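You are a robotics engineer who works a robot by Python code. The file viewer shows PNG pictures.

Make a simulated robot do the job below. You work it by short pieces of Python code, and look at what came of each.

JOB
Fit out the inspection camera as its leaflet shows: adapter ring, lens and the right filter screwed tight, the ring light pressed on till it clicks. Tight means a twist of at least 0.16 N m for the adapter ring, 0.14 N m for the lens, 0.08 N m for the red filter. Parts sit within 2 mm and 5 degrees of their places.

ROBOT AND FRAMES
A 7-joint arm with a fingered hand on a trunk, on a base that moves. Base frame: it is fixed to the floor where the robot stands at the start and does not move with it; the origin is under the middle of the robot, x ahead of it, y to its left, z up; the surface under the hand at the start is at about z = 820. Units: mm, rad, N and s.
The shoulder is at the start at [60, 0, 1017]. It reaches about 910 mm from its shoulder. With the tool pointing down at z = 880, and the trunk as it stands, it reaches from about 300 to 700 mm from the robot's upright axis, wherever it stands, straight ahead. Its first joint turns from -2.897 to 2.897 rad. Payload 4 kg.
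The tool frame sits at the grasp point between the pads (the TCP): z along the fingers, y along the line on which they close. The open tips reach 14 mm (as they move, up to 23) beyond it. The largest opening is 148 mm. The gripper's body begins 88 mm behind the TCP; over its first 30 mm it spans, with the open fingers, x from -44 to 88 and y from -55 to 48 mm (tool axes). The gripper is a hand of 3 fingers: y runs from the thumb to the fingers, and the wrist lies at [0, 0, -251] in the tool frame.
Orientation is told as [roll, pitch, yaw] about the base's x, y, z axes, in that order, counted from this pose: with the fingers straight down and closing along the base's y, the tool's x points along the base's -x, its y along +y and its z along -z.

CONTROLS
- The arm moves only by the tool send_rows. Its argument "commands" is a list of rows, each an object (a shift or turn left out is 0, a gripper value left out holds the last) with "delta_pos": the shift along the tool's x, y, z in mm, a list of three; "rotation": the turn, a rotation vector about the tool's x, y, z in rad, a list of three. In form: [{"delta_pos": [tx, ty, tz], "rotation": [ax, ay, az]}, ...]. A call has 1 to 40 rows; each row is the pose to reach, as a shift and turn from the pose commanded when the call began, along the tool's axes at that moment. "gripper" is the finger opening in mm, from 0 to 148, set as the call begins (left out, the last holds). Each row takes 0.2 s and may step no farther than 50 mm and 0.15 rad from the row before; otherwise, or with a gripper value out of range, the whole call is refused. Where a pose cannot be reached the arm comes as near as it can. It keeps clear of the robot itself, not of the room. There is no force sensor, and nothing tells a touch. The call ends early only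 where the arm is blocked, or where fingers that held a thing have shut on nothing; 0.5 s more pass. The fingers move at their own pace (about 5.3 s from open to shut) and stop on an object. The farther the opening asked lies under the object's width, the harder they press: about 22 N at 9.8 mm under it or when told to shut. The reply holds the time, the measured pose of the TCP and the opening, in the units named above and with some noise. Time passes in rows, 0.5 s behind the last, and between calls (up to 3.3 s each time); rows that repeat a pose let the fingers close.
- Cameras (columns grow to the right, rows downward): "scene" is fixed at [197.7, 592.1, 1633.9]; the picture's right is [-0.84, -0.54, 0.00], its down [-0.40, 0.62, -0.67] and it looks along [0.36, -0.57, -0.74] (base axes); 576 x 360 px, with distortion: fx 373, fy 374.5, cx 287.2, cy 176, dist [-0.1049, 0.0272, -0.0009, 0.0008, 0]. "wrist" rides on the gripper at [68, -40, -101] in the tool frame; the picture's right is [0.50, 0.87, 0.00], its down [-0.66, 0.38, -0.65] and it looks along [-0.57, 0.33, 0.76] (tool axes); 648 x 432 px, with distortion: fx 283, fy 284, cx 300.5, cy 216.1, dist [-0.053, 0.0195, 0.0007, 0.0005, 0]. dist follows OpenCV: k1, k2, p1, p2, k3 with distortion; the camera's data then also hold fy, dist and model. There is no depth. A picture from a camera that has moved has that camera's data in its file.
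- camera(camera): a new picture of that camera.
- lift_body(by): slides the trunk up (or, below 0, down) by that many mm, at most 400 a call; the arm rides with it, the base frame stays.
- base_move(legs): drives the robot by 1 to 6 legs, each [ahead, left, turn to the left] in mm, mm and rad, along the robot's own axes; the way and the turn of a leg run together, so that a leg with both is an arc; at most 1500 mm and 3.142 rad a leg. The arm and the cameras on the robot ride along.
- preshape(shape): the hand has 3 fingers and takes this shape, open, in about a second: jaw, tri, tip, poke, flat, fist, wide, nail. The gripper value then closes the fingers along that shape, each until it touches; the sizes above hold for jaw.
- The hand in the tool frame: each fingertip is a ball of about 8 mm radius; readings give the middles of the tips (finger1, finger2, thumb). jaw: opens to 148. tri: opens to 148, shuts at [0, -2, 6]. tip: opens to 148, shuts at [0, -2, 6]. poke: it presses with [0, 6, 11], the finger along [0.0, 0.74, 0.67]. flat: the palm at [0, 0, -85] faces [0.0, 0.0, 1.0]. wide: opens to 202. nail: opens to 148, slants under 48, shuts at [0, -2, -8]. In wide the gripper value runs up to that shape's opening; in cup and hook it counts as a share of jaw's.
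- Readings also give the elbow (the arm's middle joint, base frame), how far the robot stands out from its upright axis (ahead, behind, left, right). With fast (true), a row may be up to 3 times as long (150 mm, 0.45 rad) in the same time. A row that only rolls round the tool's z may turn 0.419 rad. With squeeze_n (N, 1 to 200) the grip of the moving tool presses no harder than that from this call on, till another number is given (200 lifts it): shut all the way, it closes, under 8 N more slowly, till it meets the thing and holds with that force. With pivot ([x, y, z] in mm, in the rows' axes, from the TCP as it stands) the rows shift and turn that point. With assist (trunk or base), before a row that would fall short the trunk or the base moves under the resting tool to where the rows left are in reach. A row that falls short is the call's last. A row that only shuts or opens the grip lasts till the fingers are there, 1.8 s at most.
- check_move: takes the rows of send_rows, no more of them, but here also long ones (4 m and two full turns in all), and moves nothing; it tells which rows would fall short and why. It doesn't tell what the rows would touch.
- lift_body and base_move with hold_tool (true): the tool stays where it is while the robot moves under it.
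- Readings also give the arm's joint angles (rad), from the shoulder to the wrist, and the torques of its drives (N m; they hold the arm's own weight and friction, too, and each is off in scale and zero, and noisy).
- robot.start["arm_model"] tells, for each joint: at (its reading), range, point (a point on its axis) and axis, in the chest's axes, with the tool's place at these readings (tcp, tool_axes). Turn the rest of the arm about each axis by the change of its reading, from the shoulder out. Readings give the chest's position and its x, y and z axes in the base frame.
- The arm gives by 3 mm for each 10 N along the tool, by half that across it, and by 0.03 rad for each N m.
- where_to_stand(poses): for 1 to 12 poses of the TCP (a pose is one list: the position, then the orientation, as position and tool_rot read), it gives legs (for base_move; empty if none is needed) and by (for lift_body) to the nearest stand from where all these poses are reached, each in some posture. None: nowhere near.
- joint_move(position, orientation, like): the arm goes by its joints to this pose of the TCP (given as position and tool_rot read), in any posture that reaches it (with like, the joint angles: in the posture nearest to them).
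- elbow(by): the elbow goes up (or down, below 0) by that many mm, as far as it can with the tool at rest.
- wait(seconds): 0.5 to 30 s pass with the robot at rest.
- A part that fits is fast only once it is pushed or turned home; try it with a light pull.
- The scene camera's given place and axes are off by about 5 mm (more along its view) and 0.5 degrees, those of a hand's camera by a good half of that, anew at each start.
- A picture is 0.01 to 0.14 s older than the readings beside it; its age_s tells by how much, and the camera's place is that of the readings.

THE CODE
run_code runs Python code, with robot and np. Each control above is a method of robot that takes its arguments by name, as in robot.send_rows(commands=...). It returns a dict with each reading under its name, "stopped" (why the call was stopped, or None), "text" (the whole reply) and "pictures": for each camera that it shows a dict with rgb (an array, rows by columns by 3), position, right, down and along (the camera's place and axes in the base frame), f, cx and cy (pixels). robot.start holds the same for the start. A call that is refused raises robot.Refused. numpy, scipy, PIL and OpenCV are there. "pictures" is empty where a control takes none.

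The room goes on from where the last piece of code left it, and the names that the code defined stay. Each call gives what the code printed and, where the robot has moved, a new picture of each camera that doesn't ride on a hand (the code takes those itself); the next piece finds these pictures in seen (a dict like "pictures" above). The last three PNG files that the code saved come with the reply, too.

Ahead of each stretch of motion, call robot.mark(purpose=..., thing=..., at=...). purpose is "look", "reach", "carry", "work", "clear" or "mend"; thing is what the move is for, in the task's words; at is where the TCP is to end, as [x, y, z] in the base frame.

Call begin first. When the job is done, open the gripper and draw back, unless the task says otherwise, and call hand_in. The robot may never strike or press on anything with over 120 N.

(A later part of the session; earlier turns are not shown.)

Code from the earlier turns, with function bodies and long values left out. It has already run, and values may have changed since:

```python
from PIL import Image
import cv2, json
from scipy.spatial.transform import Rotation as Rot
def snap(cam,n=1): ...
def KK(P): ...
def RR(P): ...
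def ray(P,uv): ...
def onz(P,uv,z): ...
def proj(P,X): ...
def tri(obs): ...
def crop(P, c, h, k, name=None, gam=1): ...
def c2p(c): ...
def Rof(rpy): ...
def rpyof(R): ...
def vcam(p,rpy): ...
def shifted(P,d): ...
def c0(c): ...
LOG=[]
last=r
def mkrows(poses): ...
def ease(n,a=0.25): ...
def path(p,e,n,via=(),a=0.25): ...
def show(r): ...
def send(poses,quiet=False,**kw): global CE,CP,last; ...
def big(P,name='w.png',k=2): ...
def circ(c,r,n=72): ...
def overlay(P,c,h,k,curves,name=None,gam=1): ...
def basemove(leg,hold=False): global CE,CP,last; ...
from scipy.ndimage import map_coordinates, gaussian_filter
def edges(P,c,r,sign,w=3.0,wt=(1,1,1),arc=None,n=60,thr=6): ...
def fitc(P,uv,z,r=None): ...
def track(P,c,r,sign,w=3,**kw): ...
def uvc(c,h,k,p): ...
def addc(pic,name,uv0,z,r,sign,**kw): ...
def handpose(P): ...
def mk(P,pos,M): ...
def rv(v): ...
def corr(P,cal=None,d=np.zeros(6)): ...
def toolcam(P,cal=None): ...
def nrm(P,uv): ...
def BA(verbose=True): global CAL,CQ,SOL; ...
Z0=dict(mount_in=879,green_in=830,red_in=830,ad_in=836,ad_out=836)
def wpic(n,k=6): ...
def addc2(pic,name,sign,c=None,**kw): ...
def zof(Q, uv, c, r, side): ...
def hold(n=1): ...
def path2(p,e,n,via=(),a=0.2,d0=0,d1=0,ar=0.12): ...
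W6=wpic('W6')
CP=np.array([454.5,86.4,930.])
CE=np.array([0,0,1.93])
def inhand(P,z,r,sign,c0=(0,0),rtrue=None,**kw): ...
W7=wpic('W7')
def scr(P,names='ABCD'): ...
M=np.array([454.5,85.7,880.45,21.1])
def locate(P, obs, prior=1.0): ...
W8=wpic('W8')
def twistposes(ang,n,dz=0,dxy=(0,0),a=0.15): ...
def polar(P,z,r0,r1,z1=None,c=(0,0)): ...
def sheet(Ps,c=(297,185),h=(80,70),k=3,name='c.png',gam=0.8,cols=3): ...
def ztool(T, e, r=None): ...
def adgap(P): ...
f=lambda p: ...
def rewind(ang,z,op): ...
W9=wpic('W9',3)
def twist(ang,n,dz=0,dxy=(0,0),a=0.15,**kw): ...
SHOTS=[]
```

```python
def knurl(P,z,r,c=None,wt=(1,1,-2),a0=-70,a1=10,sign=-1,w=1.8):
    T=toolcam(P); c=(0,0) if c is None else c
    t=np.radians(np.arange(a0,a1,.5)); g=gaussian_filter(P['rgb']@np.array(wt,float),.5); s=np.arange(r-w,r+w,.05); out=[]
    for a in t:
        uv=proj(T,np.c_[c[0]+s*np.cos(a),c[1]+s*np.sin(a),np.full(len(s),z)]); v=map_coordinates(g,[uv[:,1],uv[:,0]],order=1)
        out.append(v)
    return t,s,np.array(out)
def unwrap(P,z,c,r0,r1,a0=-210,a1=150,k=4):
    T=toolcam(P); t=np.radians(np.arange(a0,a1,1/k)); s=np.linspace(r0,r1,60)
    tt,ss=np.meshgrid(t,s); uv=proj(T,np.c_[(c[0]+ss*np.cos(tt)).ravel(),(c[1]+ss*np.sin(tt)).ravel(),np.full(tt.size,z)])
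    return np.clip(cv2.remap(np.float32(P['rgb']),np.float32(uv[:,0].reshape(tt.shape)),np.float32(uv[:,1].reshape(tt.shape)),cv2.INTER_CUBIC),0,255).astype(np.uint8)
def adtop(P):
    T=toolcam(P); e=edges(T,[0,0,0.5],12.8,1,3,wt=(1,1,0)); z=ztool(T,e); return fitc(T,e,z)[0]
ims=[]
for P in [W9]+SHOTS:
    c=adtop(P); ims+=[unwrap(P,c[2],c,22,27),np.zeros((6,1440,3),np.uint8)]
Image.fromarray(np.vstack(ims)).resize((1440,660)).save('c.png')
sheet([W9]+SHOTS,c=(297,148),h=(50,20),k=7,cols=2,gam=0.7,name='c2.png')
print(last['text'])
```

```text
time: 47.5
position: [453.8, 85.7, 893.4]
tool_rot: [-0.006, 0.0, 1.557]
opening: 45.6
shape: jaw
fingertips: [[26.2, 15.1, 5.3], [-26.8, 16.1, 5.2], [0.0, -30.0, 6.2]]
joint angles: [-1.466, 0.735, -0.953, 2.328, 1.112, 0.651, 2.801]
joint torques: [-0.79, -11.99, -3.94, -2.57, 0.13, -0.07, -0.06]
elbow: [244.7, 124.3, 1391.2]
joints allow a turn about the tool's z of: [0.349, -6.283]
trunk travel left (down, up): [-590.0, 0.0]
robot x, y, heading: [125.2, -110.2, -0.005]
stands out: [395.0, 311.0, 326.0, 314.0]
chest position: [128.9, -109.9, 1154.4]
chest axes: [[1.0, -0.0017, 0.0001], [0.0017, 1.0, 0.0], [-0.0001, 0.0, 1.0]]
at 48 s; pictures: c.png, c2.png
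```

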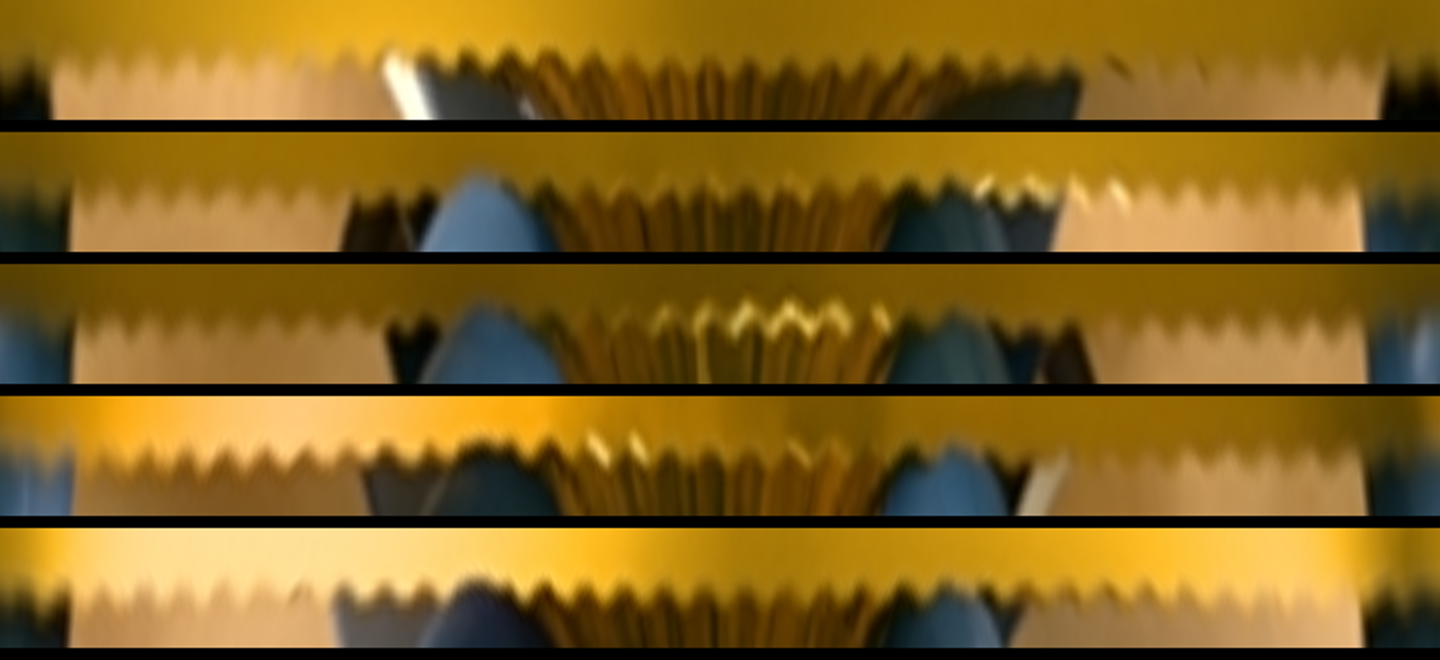

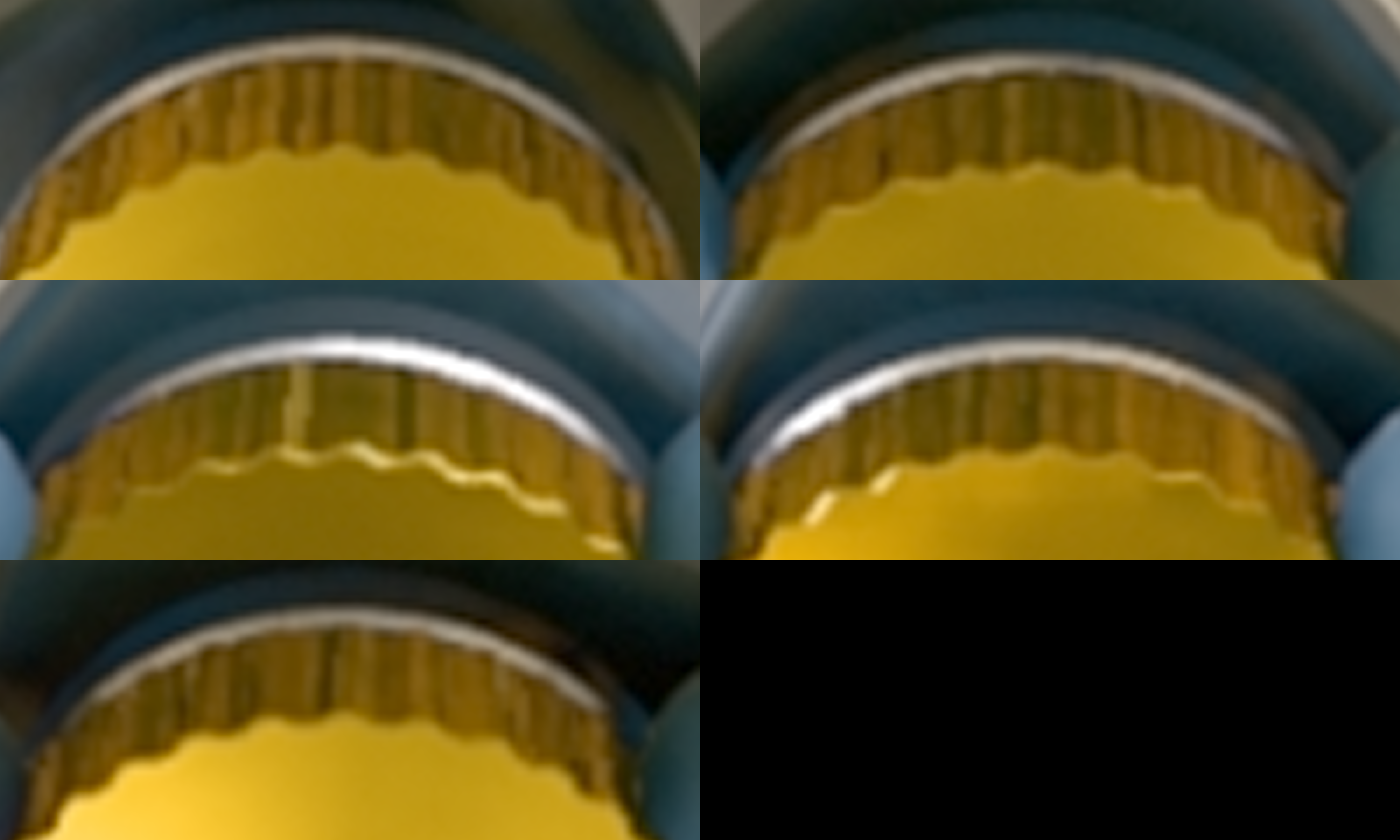

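```python
def phase(P,z,c,r,N=None,wt=(1,0,0),a0=-65,a1=5,w=0.7):
    T=toolcam(P); t=np.radians(np.arange(a0,a1,.25)); g=P['rgb']@np.array(wt,float); v=0
    for s in np.linspace(r-w,r+w,9):
        uv=proj(T,np.c_[c[0]+s*np.cos(t),c[1]+s*np.sin(t),np.full(len(t),z)]); v=v+map_coordinates(g,[uv[:,1],uv[:,0]],order=3)
    v=(v-np.polyval(np.polyfit(t,v,3),t))*np.hanning(len(t))
    Ns=np.arange(15,50,.25); A=[abs((v*np.exp(-1j*n*t)).sum()) for n in Ns]; Nb=Ns[np.argmax(A)]
    N=Nb if N is None else N
    return Nb,round(np.degrees(-np.angle((v*np.exp(-1j*N*(t+np.radians(30)))).sum())/N),2)
def adphase(P):
    c=adtop(P); return phase(P,c[2],c,24.6,33,wt=(0,1,0))
print([adphase(P) for P in [W9]+SHOTS])
CP0=CP.copy()
rewind(6.9,892.3,58)
SHOTS=[wpic('W10',3)]; adgap(SHOTS[0]); ph0=adphase(SHOTS[0])[1]; print(ph0)
for i in range(5):
    r_,p,lag=twist(1.38,5,0.8 if i==0 else 0.2,**(dict(gripper=0,squeeze_n=8) if i==0 else {}))
    adgap(SHOTS[-1]); ph=adphase(SHOTS[-1])[1]; print('phase',ph)
    slip=abs((ph-ph0+5.45)%10.9-5.45); ph0=ph
    if r_['stopped'] or abs(r_['joint torques'][6]+0.02)>0.13 or lag>0.005 or slip>2.2: break
sheet(SHOTS,k=3,cols=3)
```

```text
[(np.float64(36.0), np.float64(2.45)), (np.float64(36.75), np.float64(0.76)), (np.float64(37.25), np.float64(5.04)), (np.float64(35.0), np.float64(2.51)), (np.float64(35.75), np.float64(1.55))]
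t 52.7 pos [454.1, 85.6, 893.7] rot [-0.001, 0.007, 2.181] open 57.4 stop None | cmd [453.6  85.5 892.3] [0.003 0.004 2.18 ]
   q [-0.065, 0.578, 0.648, 2.323, -0.82, 0.476, -2.363] tq [-0.41, -12.16, 2.24, -2.43, 0.08, -0.15, 0.0] tips [[32.2, 18.6, 5.9], [-31.0, 18.9, 5.7], [-0.6, -36.9, 6.2]] chest [129.9, -109.9, 1155.4]
top z in tool -0.31 r 12.68 lat 0.38 | mount 12.31 17 | height over mount 12.62
-4.45
t 55.0 yaw 0.8 pos [454.1  85.3 893. ] cmdz 891.5 lag -0.0092 q7 -1.349 tq [-0.67, -11.95, 1.07, -3.01, 0.0, -0.17, -0.03] open 46.1 tips [[27.6, 15.3, 6.2], [-25.6, 15.9, 4.4], [-0.1, -29.2, 6.0]]
top z in tool -0.29 r 12.74 lat 0.43 | mount 12.58 23 | height over mount 12.87
phase 4.84
t 56.3 yaw -0.58 pos [453.   85.8 892.5] cmdz 891.3 lag -0.0069 q7 -0.372 tq [-0.67, -12.02, -0.15, -3.12, 0.07, -0.36, -0.03] open 46.0 tips [[26.0, 15.2, 4.7], [-26.6, 15.0, 4.6], [-0.1, -29.2, 6.0]]
top z in tool -0.34 r 12.67 lat -0.11 | mount 12.09 8 | height over mount 12.43
phase -2.96
at 56 s; pictures: scene, c.png
```

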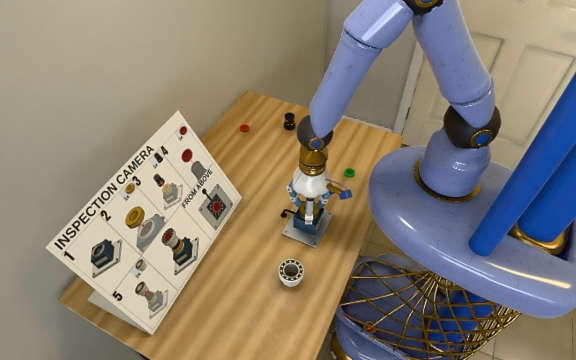

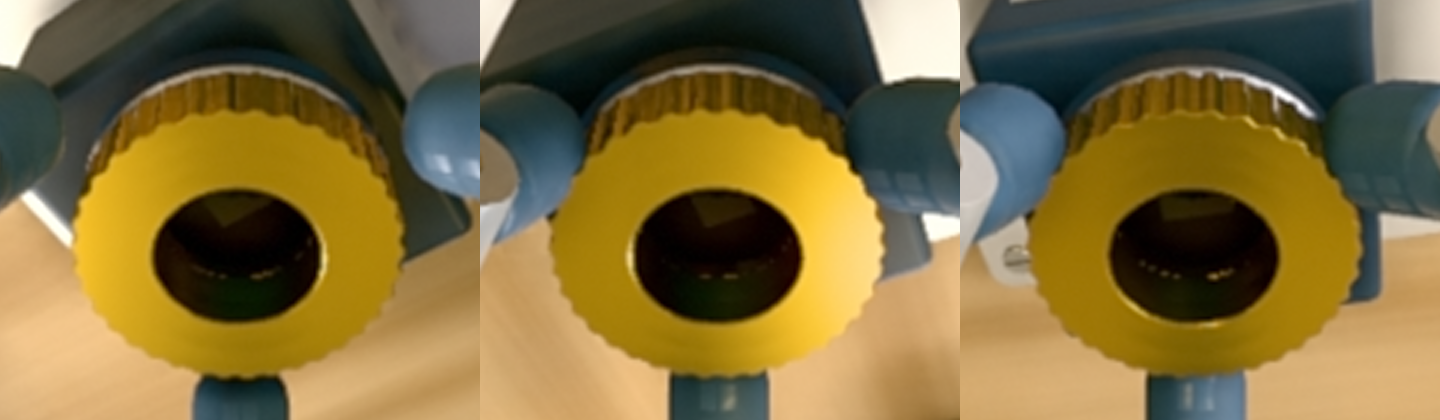

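```python
def phase2(P,c,r,N,arcs,fn,w=0.8):
    T=toolcam(P); g=fn(P['rgb']); out=[]
    for a0,a1 in arcs:
        t=np.radians(np.arange(a0,a1,.25)); v=0
        for s in np.linspace(r-w,r+w,9):
            uv=proj(T,np.c_[c[0]+s*np.cos(t),c[1]+s*np.sin(t),np.full(len(t),c[2])]); v=v+map_coordinates(g,[uv[:,1],uv[:,0]],order=3)
        v=(v-np.polyval(np.polyfit(t,v,3),t))*np.hanning(len(t)); out.append((v*np.exp(-1j*N*t)).mean())
    return [round(float(np.degrees(-np.angle(o))/N),2) for o in [sum(o/abs(o) for o in out)]+out]
def adphase(P): return phase2(P,adtop(P),24.6,36,[(-188,-135),(75,125)],lambda im:im[...,2]/(im.sum(2)+10))
for P in SHOTS: print(adphase(P))
for P in [W6,W7,W8]: print(adphase(P))
ims=[]
for P in SHOTS:
    c=adtop(P); ims+=[unwrap(P,c[2],c,22,27),np.zeros((6,1440,3),np.uint8)]
Image.fromarray(np.vstack(ims)).resize((1440,400)).save('c.png')
```

```text
[1.11, 0.82, 1.4]
[0.41, 0.58, 0.24]
[0.96, 0.63, 1.29]
[3.78, -4.22, 1.78]
[2.08, 2.24, 1.93]
[1.7, 1.78, 1.62]
at 56 s; pictures: c.png
```

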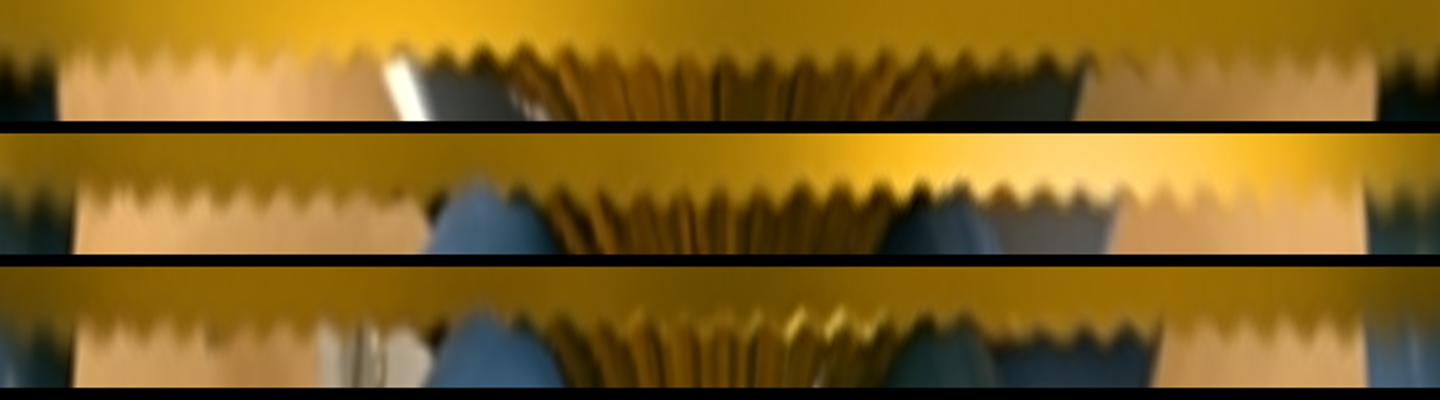

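```python
ph0=adphase(SHOTS[-1])[0]
for i in range(4):
    r_,p,lag=twist(np.radians(55),4,0.1)
    adgap(SHOTS[-1]); ph=adphase(SHOTS[-1]); print('phase',ph); ph=ph[0]
    slip=abs((ph-ph0+5)%10-5); ph0=ph
    if r_['stopped'] or abs(r_['joint torques'][6]+0.02)>0.13 or lag>0.005 or slip>1.5: break
sheet(SHOTS[-6:],k=3,cols=3)
```

```text
t 57.4 yaw -1.54 pos [453.   85.8 893. ] cmdz 891.2 lag -0.0062 q7 0.311 tq [0.14, -11.73, -0.8, -2.83, 0.13, -0.06, -0.02] open 46.0 tips [[26.1, 14.4, 7.0], [-27.7, 14.3, 5.3], [-0.1, -29.2, 6.0]]
top z in tool -0.69 r 12.6 lat 0.05 | mount 11.75 2 | height over mount 12.44
phase [1.16, 1.05, 1.28]
t 58.6 yaw -2.5 pos [453.3  85.9 892.9] cmdz 891.1 lag 0.0007 q7 0.974 tq [0.04, -11.48, -1.16, -2.73, 0.23, -0.16, 0.13] open 45.9 tips [[28.0, 12.5, 5.9], [-24.4, 17.5, 5.3], [-0.1, -29.2, 6.0]]
top z in tool -0.13 r 12.7 lat 0.55 | mount 12.28 12 | height over mount 12.4
phase [-4.68, -4.79, -4.57]
at 59 s; pictures: scene, c.png
```

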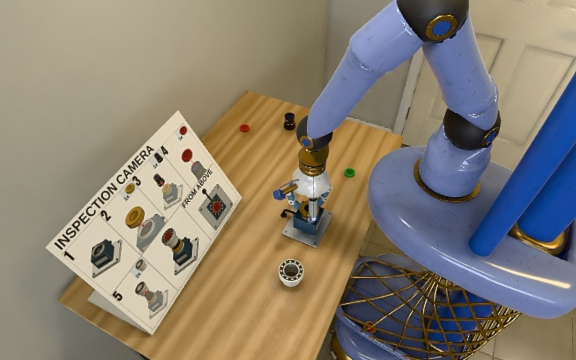

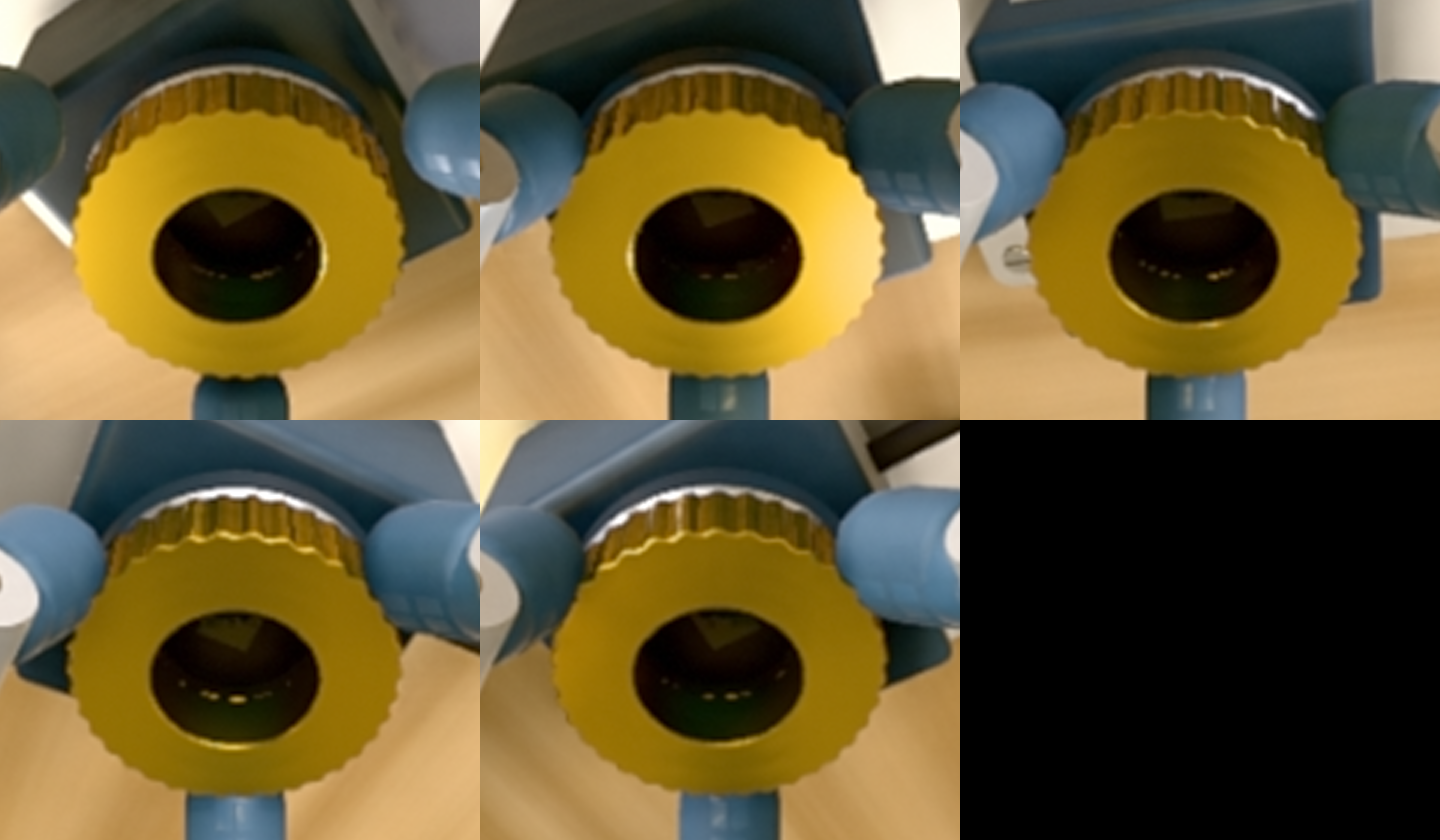

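```python
print('free torques',np.round(np.mean([l[2]['joint torques'][6] for l in LOG[:-1]]),3),np.round(np.std([l[2]['joint torques'][6] for l in LOG[:-1]]),3))
r_,p,lag=twist(np.radians(8),2,0,a=0); print(adphase(SHOTS[-1]))
```

```text
free torques -0.025 0.037
t 60.0 yaw -2.64 pos [453.4  86.3 892.5] cmdz 891.1 lag 0.0109 q7 1.07 tq [0.65, -11.01, -2.25, -1.15, 0.02, 0.29, 0.23] open 47.0 tips [[26.8, 13.8, 4.6], [-26.3, 15.9, 5.8], [-0.1, -29.2, 6.0]]
[4.12, 3.99, 4.25]
at 60 s; pictures: scene
```

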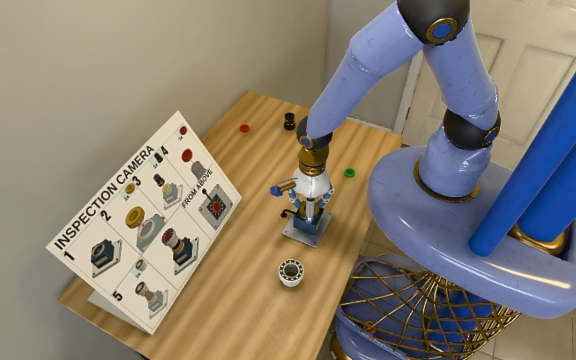

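```python
r_,p,lag=twist(np.radians(5),1,0,a=0); print(adphase(SHOTS[-1])); adgap(SHOTS[-1])
# lens model from the earlier pictures
Q=CQ['W3']; f=lambda p:uvc((437,248),45,8,p)
top3=[f(p) for p in [(300,590),(330,545),(400,492),(480,462),(550,454),(320,630),(400,660),(480,648)]]
g=lambda p:uvc((159,200),22,8,p)
top0=[g(p) for p in [(50,238),(85,288),(150,310),(200,285),(70,198),(130,188),(190,222)]]
for z in [866,868,870,872,874]: print(z,fitc(Q,top3,z),fitc(CQ['W0'],top0,z))
```

```text
t 60.6 yaw -2.73 pos [453.4  85.9 893.1] cmdz 891.1 lag 0.0056 q7 1.148 tq [0.42, -10.96, -2.94, -1.69, 0.02, -0.15, 0.22] open 46.9 tips [[26.1, 16.3, 5.7], [-26.5, 13.1, 4.7], [-0.1, -29.2, 6.0]]
[-1.01, -1.18, -0.83]
top z in tool 0.06 r 12.75 lat 0.44 | mount 12.67 21 | height over mount 12.61
866 (array([ 697.16833742, -225.58649246,  866.        ]), np.float64(16.353170201843213), np.float64(0.44222495362737435)) (array([ 710.77762017, -220.18411172,  866.        ]), np.float64(17.04128097114816), np.float64(0.6730087620127645))
868 (array([ 699.74575625, -223.80615733,  868.        ]), np.float64(16.11828030793669), np.float64(0.43565205635100146)) (array([ 708.68072749, -219.83614419,  868.        ]), np.float64(16.949327981674287), np.float64(0.6692392257799292))
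870 (array([ 702.32316915, -222.02582899,  870.        ]), np.float64(15.883398611943543), np.float64(0.4290834883718051)) (array([ 706.58383411, -219.48817529,  870.        ]), np.float64(16.857374073574352), np.float64(0.6654702131313481))
872 (array([ 704.90057754, -220.24550196,  872.        ]), np.float64(15.648523190531288), np.float64(0.4225187187587787)) (array([ 704.4869411 , -219.14020599,  872.        ]), np.float64(16.76541912612889), np.float64(0.6617015008936592))
874 (array([ 707.47798152, -218.46517639,  874.        ]), np.float64(15.413654412883727), np.float64(0.41595787476194424)) (array([ 702.39004735, -218.79223593,  874.        ]), np.float64(16.673463269427867), np.float64(0.6579331527300344))
at 61 s; pictures: scene
```

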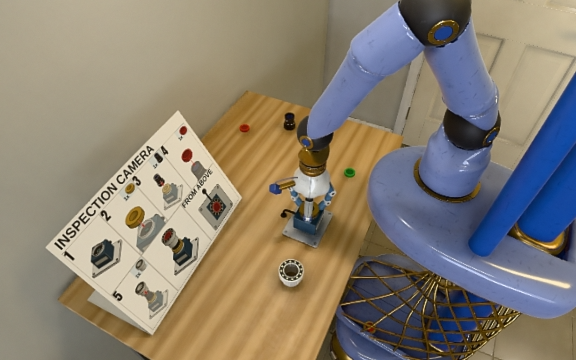

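```python
def glide(p,yaw,n,via=(),a=0.25,d0=0,d1=0,ar=0.2):
    ps=path(p,CE,n,via,a); Rc=Rof(CE); ang=CE[2]-yaw; out=[]
    for q,s in zip(ps,np.r_[np.zeros(d0),ease(n-d0-d1,ar),np.ones(d1)]):
        e=rpyof(Rc@rv([0,0,ang*s])); y=CE[2]-ang*s; e[2]+=2*np.pi*np.round((y-e[2])/(2*np.pi)); out.append((q[0],e))
    return out
CPM=CP.copy()
robot.mark(purpose='clear',thing='adapter ring',at=CP.tolist())
send(hold(),gripper=58,quiet=True)
W11=wpic('W11',4); adgap(W11); print(adphase(W11),handpose(W11)[0],last['joint torques'])
robot.mark(purpose='reach',thing='lens',at=[705,-219.5,843])
ps=glide([705,-219.5,897],-0.1,17,via=[[453.6,85.5,965],[480,50,950],[700,-215,945]],d0=2)
print([p.round().tolist() for p,e in ps])
send(ps)
W12=wpic('W12'); big(W12); print(handpose(W12)[0])
crop(W12,(300,160),(70,70),8,'c.png',0.55);
```

```text
top z in tool 0.68 r 12.87 lat -0.19 | mount 13.83 23 | height over mount 13.15
[-1.63, -1.47, -1.79] [454.41366226  85.12546423 892.5582938 ] [0.16, -11.46, -1.53, -2.95, 0.1, -0.15, -0.09]
[[454.0, 85.0, 894.0], [454.0, 85.0, 901.0], [455.0, 84.0, 912.0], [459.0, 79.0, 924.0], [468.0, 68.0, 935.0], [482.0, 50.0, 941.0], [502.0, 26.0, 945.0], [527.0, -5.0, 946.0], [556.0, -40.0, 945.0], [588.0, -79.0, 941.0], [621.0, -119.0, 936.0], [652.0, -157.0, 929.0], [679.0, -189.0, 920.0], [695.0, -208.0, 911.0], [703.0, -217.0, 904.0], [705.0, -219.0, 899.0], [705.0, -220.0, 897.0]]
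Traceback (most recent call last):
  File "code39", line 14, in <module>
    send(ps)
    ~~~~^^^^
  File "code8", line 28, in send
    r=robot.send_rows(commands=mkrows(poses),**kw)
Refused: row 5 steps farther than a row can; nothing moved
at 62 s; pictures: scene
```

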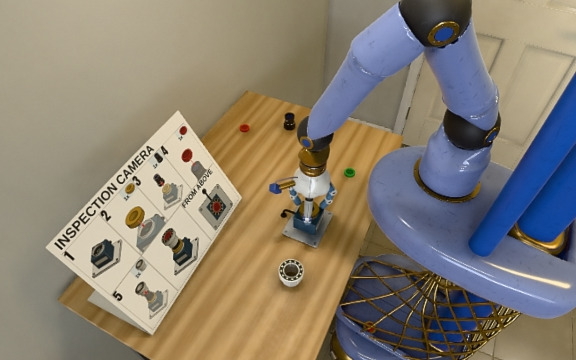

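```python
def autoglide(p,yaw,via=(),d0=0,d1=0,vmax=46,a=0.25,ar=0.12,nmin=4):
    for n in range(max(nmin,d0+d1+2),41):
        ps=glide(p,yaw,n,via,a,d0,d1,ar); P=np.array([CP]+[q[0] for q in ps]); Y=np.array([CE[2]]+[q[1][2] for q in ps])
        if np.linalg.norm(np.diff(P,axis=0),axis=1).max()<vmax and np.abs(np.diff(Y)).max()<0.149: return ps
    raise Exception('too long')
ps=autoglide([705,-219.5,897],-0.2,via=[[453.6,85.5,965],[480,50,950],[700,-215,945]],d0=1)
print(len(ps),[p.round().tolist() for p,e in ps[:6]])
send(ps)
W12=wpic('W12'); big(W12); print(handpose(W12)[0])
crop(W12,(300,150),(70,70),8,'c.png',0.55);
```

```text
21 [[454.0, 85.0, 893.0], [454.0, 85.0, 898.0], [454.0, 85.0, 906.0], [456.0, 83.0, 915.0], [459.0, 78.0, 925.0], [466.0, 70.0, 934.0]]
t 66.6 pos [703.2, -220.0, 897.0] rot [0.0, 0.001, -0.2] open 56.5 stop None | cmd [ 705.  -219.5  897. ] [-0.005 -0.001 -0.2  ]
   q [0.178, 0.841, -0.047, 1.527, 0.047, 0.777, -1.616] tq [-0.14, -18.47, -0.14, -5.02, -0.09, -0.04, -0.06] tips [[31.8, 18.9, 6.9], [-32.1, 17.8, 6.0], [0.0, -36.7, 5.5]] chest [128.3, -110.2, 1154.8]
[ 704.13519549 -219.67847791  898.00744882]
at 67 s; pictures: scene, w.png, c.png
```

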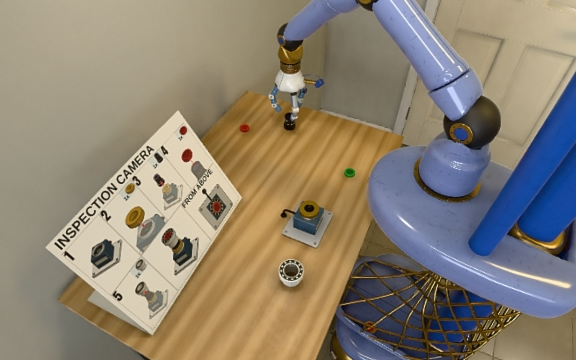

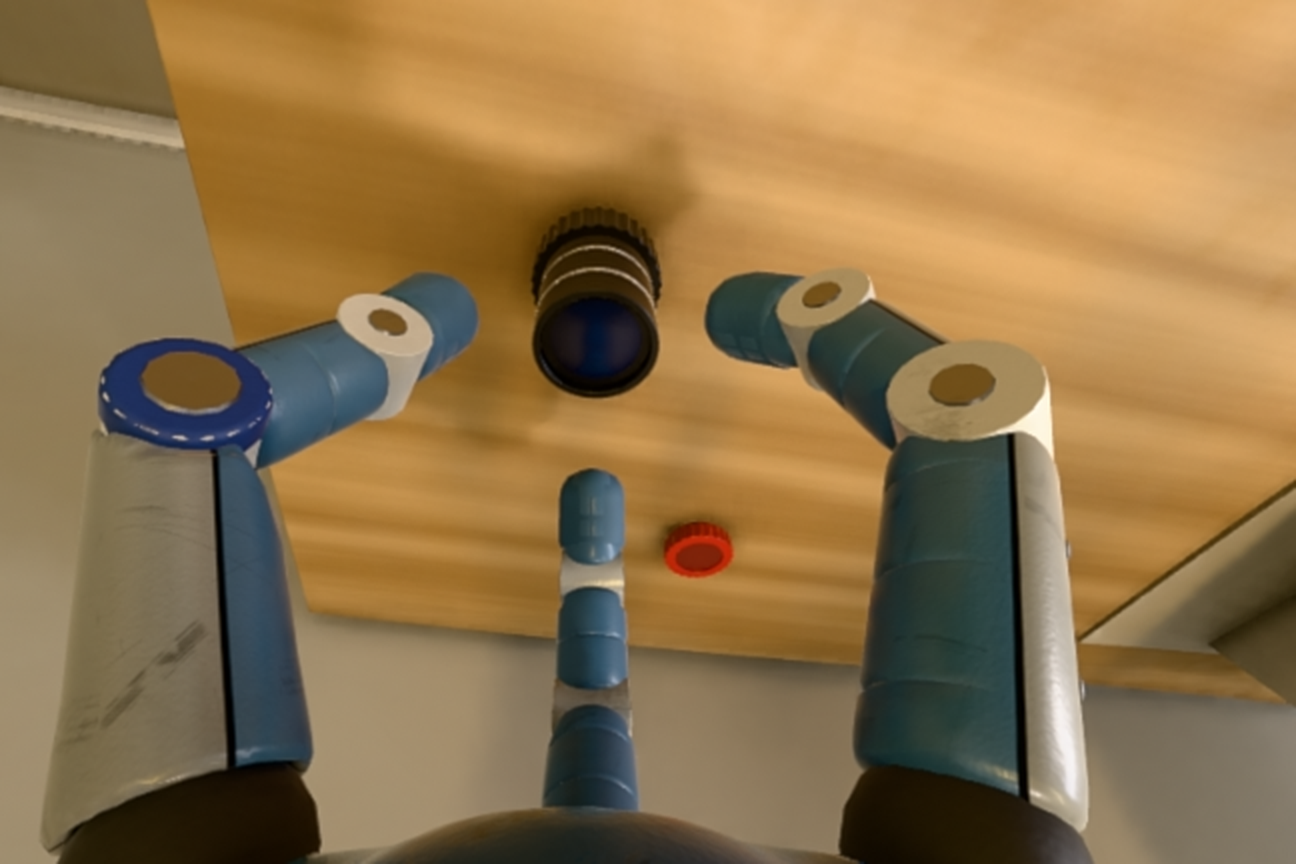

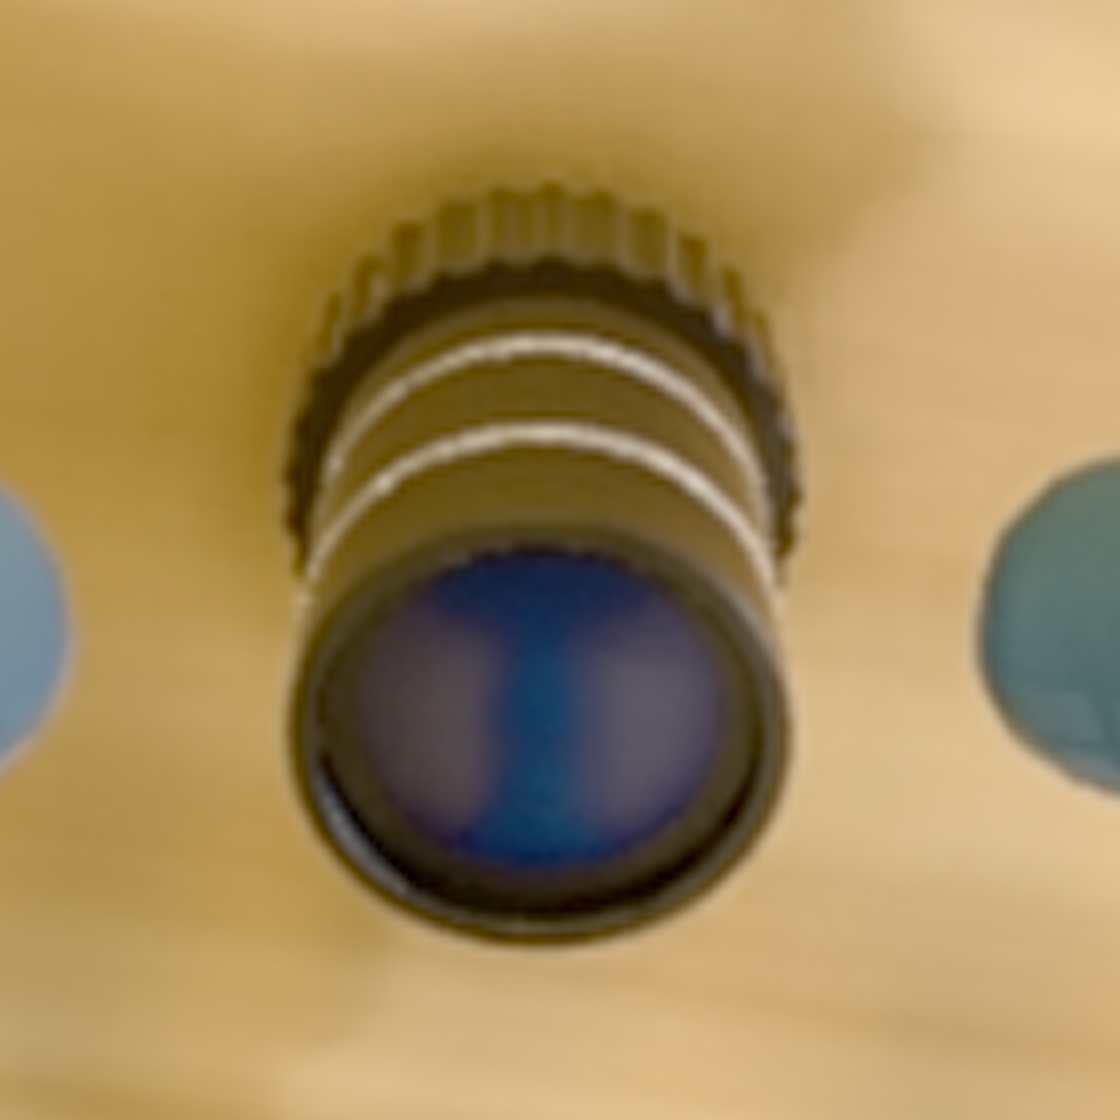

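```python
Z0['lens_top']=872
lt=np.array([705,-219.7,872,15.7])
addc2('W12','lens_top',1,c=lt,w=4,arc=lambda u,n:n[1]>-0.05)
addc2('W3','lens_top',1,c=lt,w=2.5,arc=lambda u,n:n[1]>0.1 and u[0]<455)
addc2('W0','lens_top',1,c=lt,w=2,arc=lambda u,n:n@[-.55,.83]>0.1)
addc2('W12','red_in',1,w=2,wt=(1,0,0),thr=3)
BA(False)
c=SOL['lens_top'];Q=CQ['W12'];f=lambda p:uvc((300,150),70,8,p)
print('hand',Q['hand'][0])
print('near rim',zof(Q,f((543,522)),c,c[3],-1),'white',zof(Q,f((545,432)),c,c[3],-1),zof(Q,f((545,343)),c,c[3],-1),'barrel foot',zof(Q,f((545,297)),c,c[3],-1))
zk=zof(Q,f((545,297)),c,c[3],-1)
rk=[np.linalg.norm(onz(Q,f(p),zk)[:2]-c[:2]) for p in [(553,256),(282,475),(802,490),(415,293),(700,305)]];print(rk)
print('knurl foot',zof(Q,f((555,181)),c,np.mean(rk),-1))
print('mouth r',[np.linalg.norm(onz(Q,f(p),c[2])[:2]-c[:2]) for p in [(315,720),(765,720),(540,921),(540,545)]])
Q=CQ['W3']; f=lambda p:uvc((437,248),45,8,p)
print('W3 knurl',zof(Q,f((262,108)),c,np.mean(rk)-.3,-1),zof(Q,f((300,192)),c,np.mean(rk)-.3,-1),'white',zof(Q,f((320,277)),c,c[3],-1),zof(Q,f((365,388)),c,c[3],-1))
Q=CQ['W2']; f=lambda p:uvc((618,25),30,12,p)
print('W2 knurl',zof(Q,f((155,240)),c,np.mean(rk),-1),zof(Q,f((445,265)),c,np.mean(rk),-1))
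```

```text
W12 lens_top  circle [ 705.53 -218.24  872.  ] 16.58 0.04 33
W3 lens_top  circle [ 705.16 -220.08  872.  ] 17.06 0.09 17
W0 lens_top  circle [ 706.43 -219.07  872.  ] 15.83 0.13 29
W12 red_in  circle [ 824.85 -126.74  832.84] 11.32 0.14 60
cal [ 0.21  1.77  1.14  1.77 -3.8  -2.84 -3.29  3.92  4.17  1.17 -2.21 -1.78] [0.31 0.44 2.29 1.2  1.35 1.26 2.64 3.6  3.92 3.75 3.39 2.95]
W0 [-0.24  0.13  0.12 -0.67  1.01  0.36]
W1 [ 0.36  0.29 -0.02  0.94 -0.06  0.6 ]
W12 [ 0.23 -0.63  0.24  0.1  -1.5  -3.12]
W2 [-0.25 -0.14  0.34 -0.18 -0.47  0.61]
W3 [-0.38  0.25 -0.78  0.35  0.21  1.98]
W4 [ 0.02  0.33  0.32 -0.18 -0.07 -0.36]
W6 [-0.44 -0.49  0.1  -0.24 -0.65  0.54]
W7 [ 0.74  0.23 -0.36 -0.34  0.12 -0.62]
A [420.13  30.14 829.94] [0.38 0.36 2.37]
B [407.6  131.27 829.94] [0.58 0.73 2.37]
C [488.55 141.33 829.95] [0.36 0.44 2.37]
D [501.28  40.2  829.9 ] [0.3  0.31 2.37]
sens [454.58  85.84 874.98] [0.36 0.4  2.47]
ad_in [862.97  -6.52 837.88  12.74] [0.39 0.36 2.36 0.07]
ad_out [863.03  -6.58 837.84  24.32] [0.39 0.37 2.36 0.13]
green_in [ 441.98 -136.78  833.21   11.32] [0.31 0.32 2.34 0.08]
lens_top [ 705.82 -219.12  872.28   16.71] [0.46 0.35 2.35 0.16]
mount_in [454.6   85.85 880.66  21.08] [0.31 0.35 2.34 0.09]
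mount_out [454.57  85.82 880.69  25.12] [0.31 0.35 2.34 0.11]
red_in [ 826.57 -128.38  833.22   11.34] [0.34 0.38 2.34 0.06]
hand [ 704.36381715 -220.30662255  898.24387308]
near rim 874.0446846214422 white 861.582747689412 847.3841466510896 barrel foot 839.165131166334
[np.float64(19.720799627763217), np.float64(19.998078707243256), np.float64(19.831495880718734), np.float64(19.316094381757416), np.float64(19.75570197676122)]
knurl foot 823.7726781918828
mouth r [np.float64(14.775355619062086), np.float64(14.667157827542582), np.float64(14.395358457573481), np.float64(14.275444123497536)]
W3 knurl 825.783073482743 838.6224071174258 white 847.503987071031 861.9263777465519
W2 knurl 825.5361324717867 839.344186126935
at 67 s; pictures: none, as the robot has not moved
```

```python
robot.mark(purpose='reach',thing='lens',at=[706,-219,856])
send(glide([706.6,-218.2,855],CE[2],7),gripper=48)
send(hold(),gripper=0,squeeze_n=12)
W13=wpic('W13'); print(handpose(W13)[0])
c=SOL['lens_top']
overlay(corr(W13),(298,190),(80,85),6,[circ(c,16.4),circ([*c[:2],839],19.7),circ([*c[:2],825.5],19.7)]+[[W13['hp'][0]+W13['hp'][1]@t] for t in np.array(last['fingertips'])],'c.png',0.6);
```

```text
t 68.4 pos [706.5, -219.3, 854.7] rot [-0.002, -0.001, -0.202] open 48.5 stop None | cmd [ 706.6 -218.2  855. ] [-0.005 -0.001 -0.2  ]
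   q [0.18, 0.927, -0.04, 1.508, 0.045, 0.707, -1.609] tq [-0.49, -18.49, -0.12, -4.9, -0.02, -0.11, -0.05] tips [[27.7, 16.2, 5.4], [-28.7, 16.7, 6.7], [0.2, -32.3, 5.8]] chest [128.3, -110.2, 1154.8]
t 69.7 pos [706.2, -218.7, 854.9] rot [-0.002, -0.001, -0.202] open 28.7 stop None | cmd [ 706.6 -218.2  855. ] [-0.005 -0.001 -0.2  ]
   q [0.18, 0.929, -0.04, 1.508, 0.045, 0.707, -1.609] tq [-0.42, -19.13, -0.1, -4.95, 0.0, -0.09, -0.04] tips [[20.0, 10.7, 5.2], [-18.4, 11.5, 5.5], [0.2, -22.2, 5.4]] chest [128.4, -110.2, 1154.8]
[ 706.16107031 -218.39782904  854.73385831]
at 70 s; pictures: scene, c.png
```

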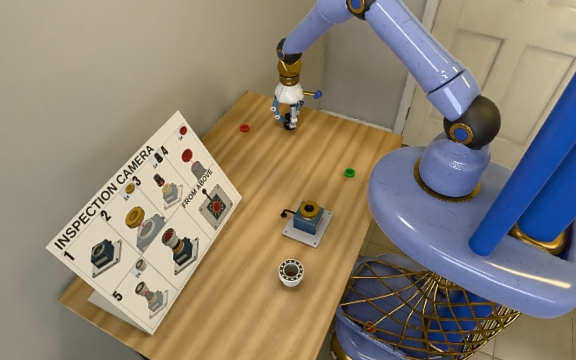

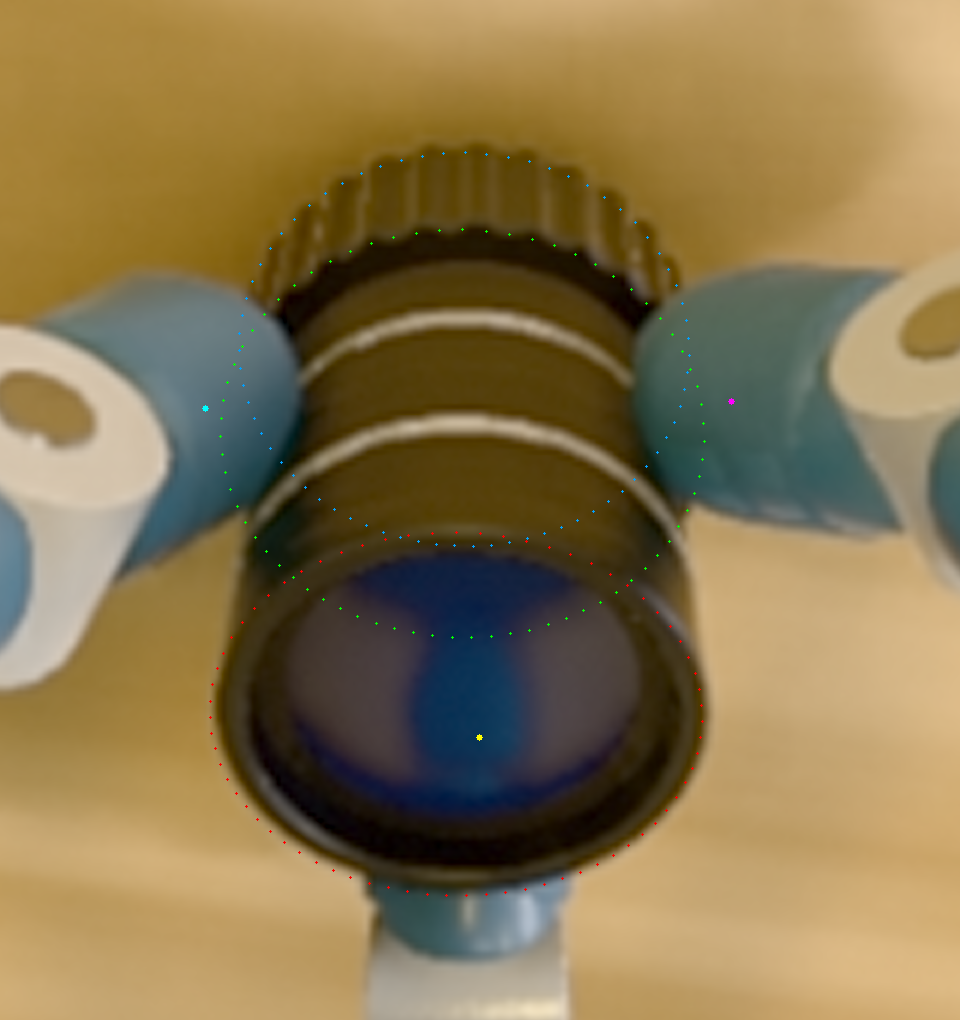

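```python
robot.mark(purpose='carry',thing='lens',at=[454.3,85.6,926])
ps=autoglide([453.8,85.7,938],2.7,via=[[706,-218,945],[640,-130,975],[455,84,990]],d0=1)
print(len(ps),[p.round().tolist() for p,e in ps[-8:]])
t=robot.check_move(commands=mkrows(ps))['text'];print(t)
if t.startswith('every'):
    send(ps)
    W14=wpic('W14'); print(handpose(W14)[0])
    overlay(corr(W14),(298,150),(150,135),4.5,[circ([454.4,85.7,892.8],24.6),circ([454.4,85.7,892.8],12.75)]+scr(W14),'c.png',0.7);
```

```text
24 [[497.0, 35.0, 966.0], [480.0, 55.0, 962.0], [467.0, 70.0, 957.0], [460.0, 79.0, 951.0], [456.0, 83.0, 946.0], [454.0, 85.0, 942.0], [454.0, 86.0, 939.0], [454.0, 86.0, 938.0]]
every row is in reach
fingertips at the last pose, as now bent (base frame): [[467.0, 66.0, 933.0], [433.0, 83.0, 934.0], [463.0, 105.0, 933.0]]
t 74.9 pos [452.9, 84.1, 938.2] rot [0.003, 0.0, 2.696] open 28.3 stop None | cmd [453.8  85.7 938. ] [0.005 0.002 2.7  ]
   q [0.187, 0.538, 0.946, 2.318, -0.768, 0.641, -2.922] tq [-0.39, -10.88, 3.03, -3.33, 0.05, -0.18, -0.04] tips [[18.9, 11.7, 5.7], [-18.4, 11.5, 5.5], [0.1, -21.0, 4.6]] chest [128.2, -110.0, 1154.5]
[453.99398084  85.07574182 938.2184042 ]
at 75 s; pictures: scene, c.png
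```

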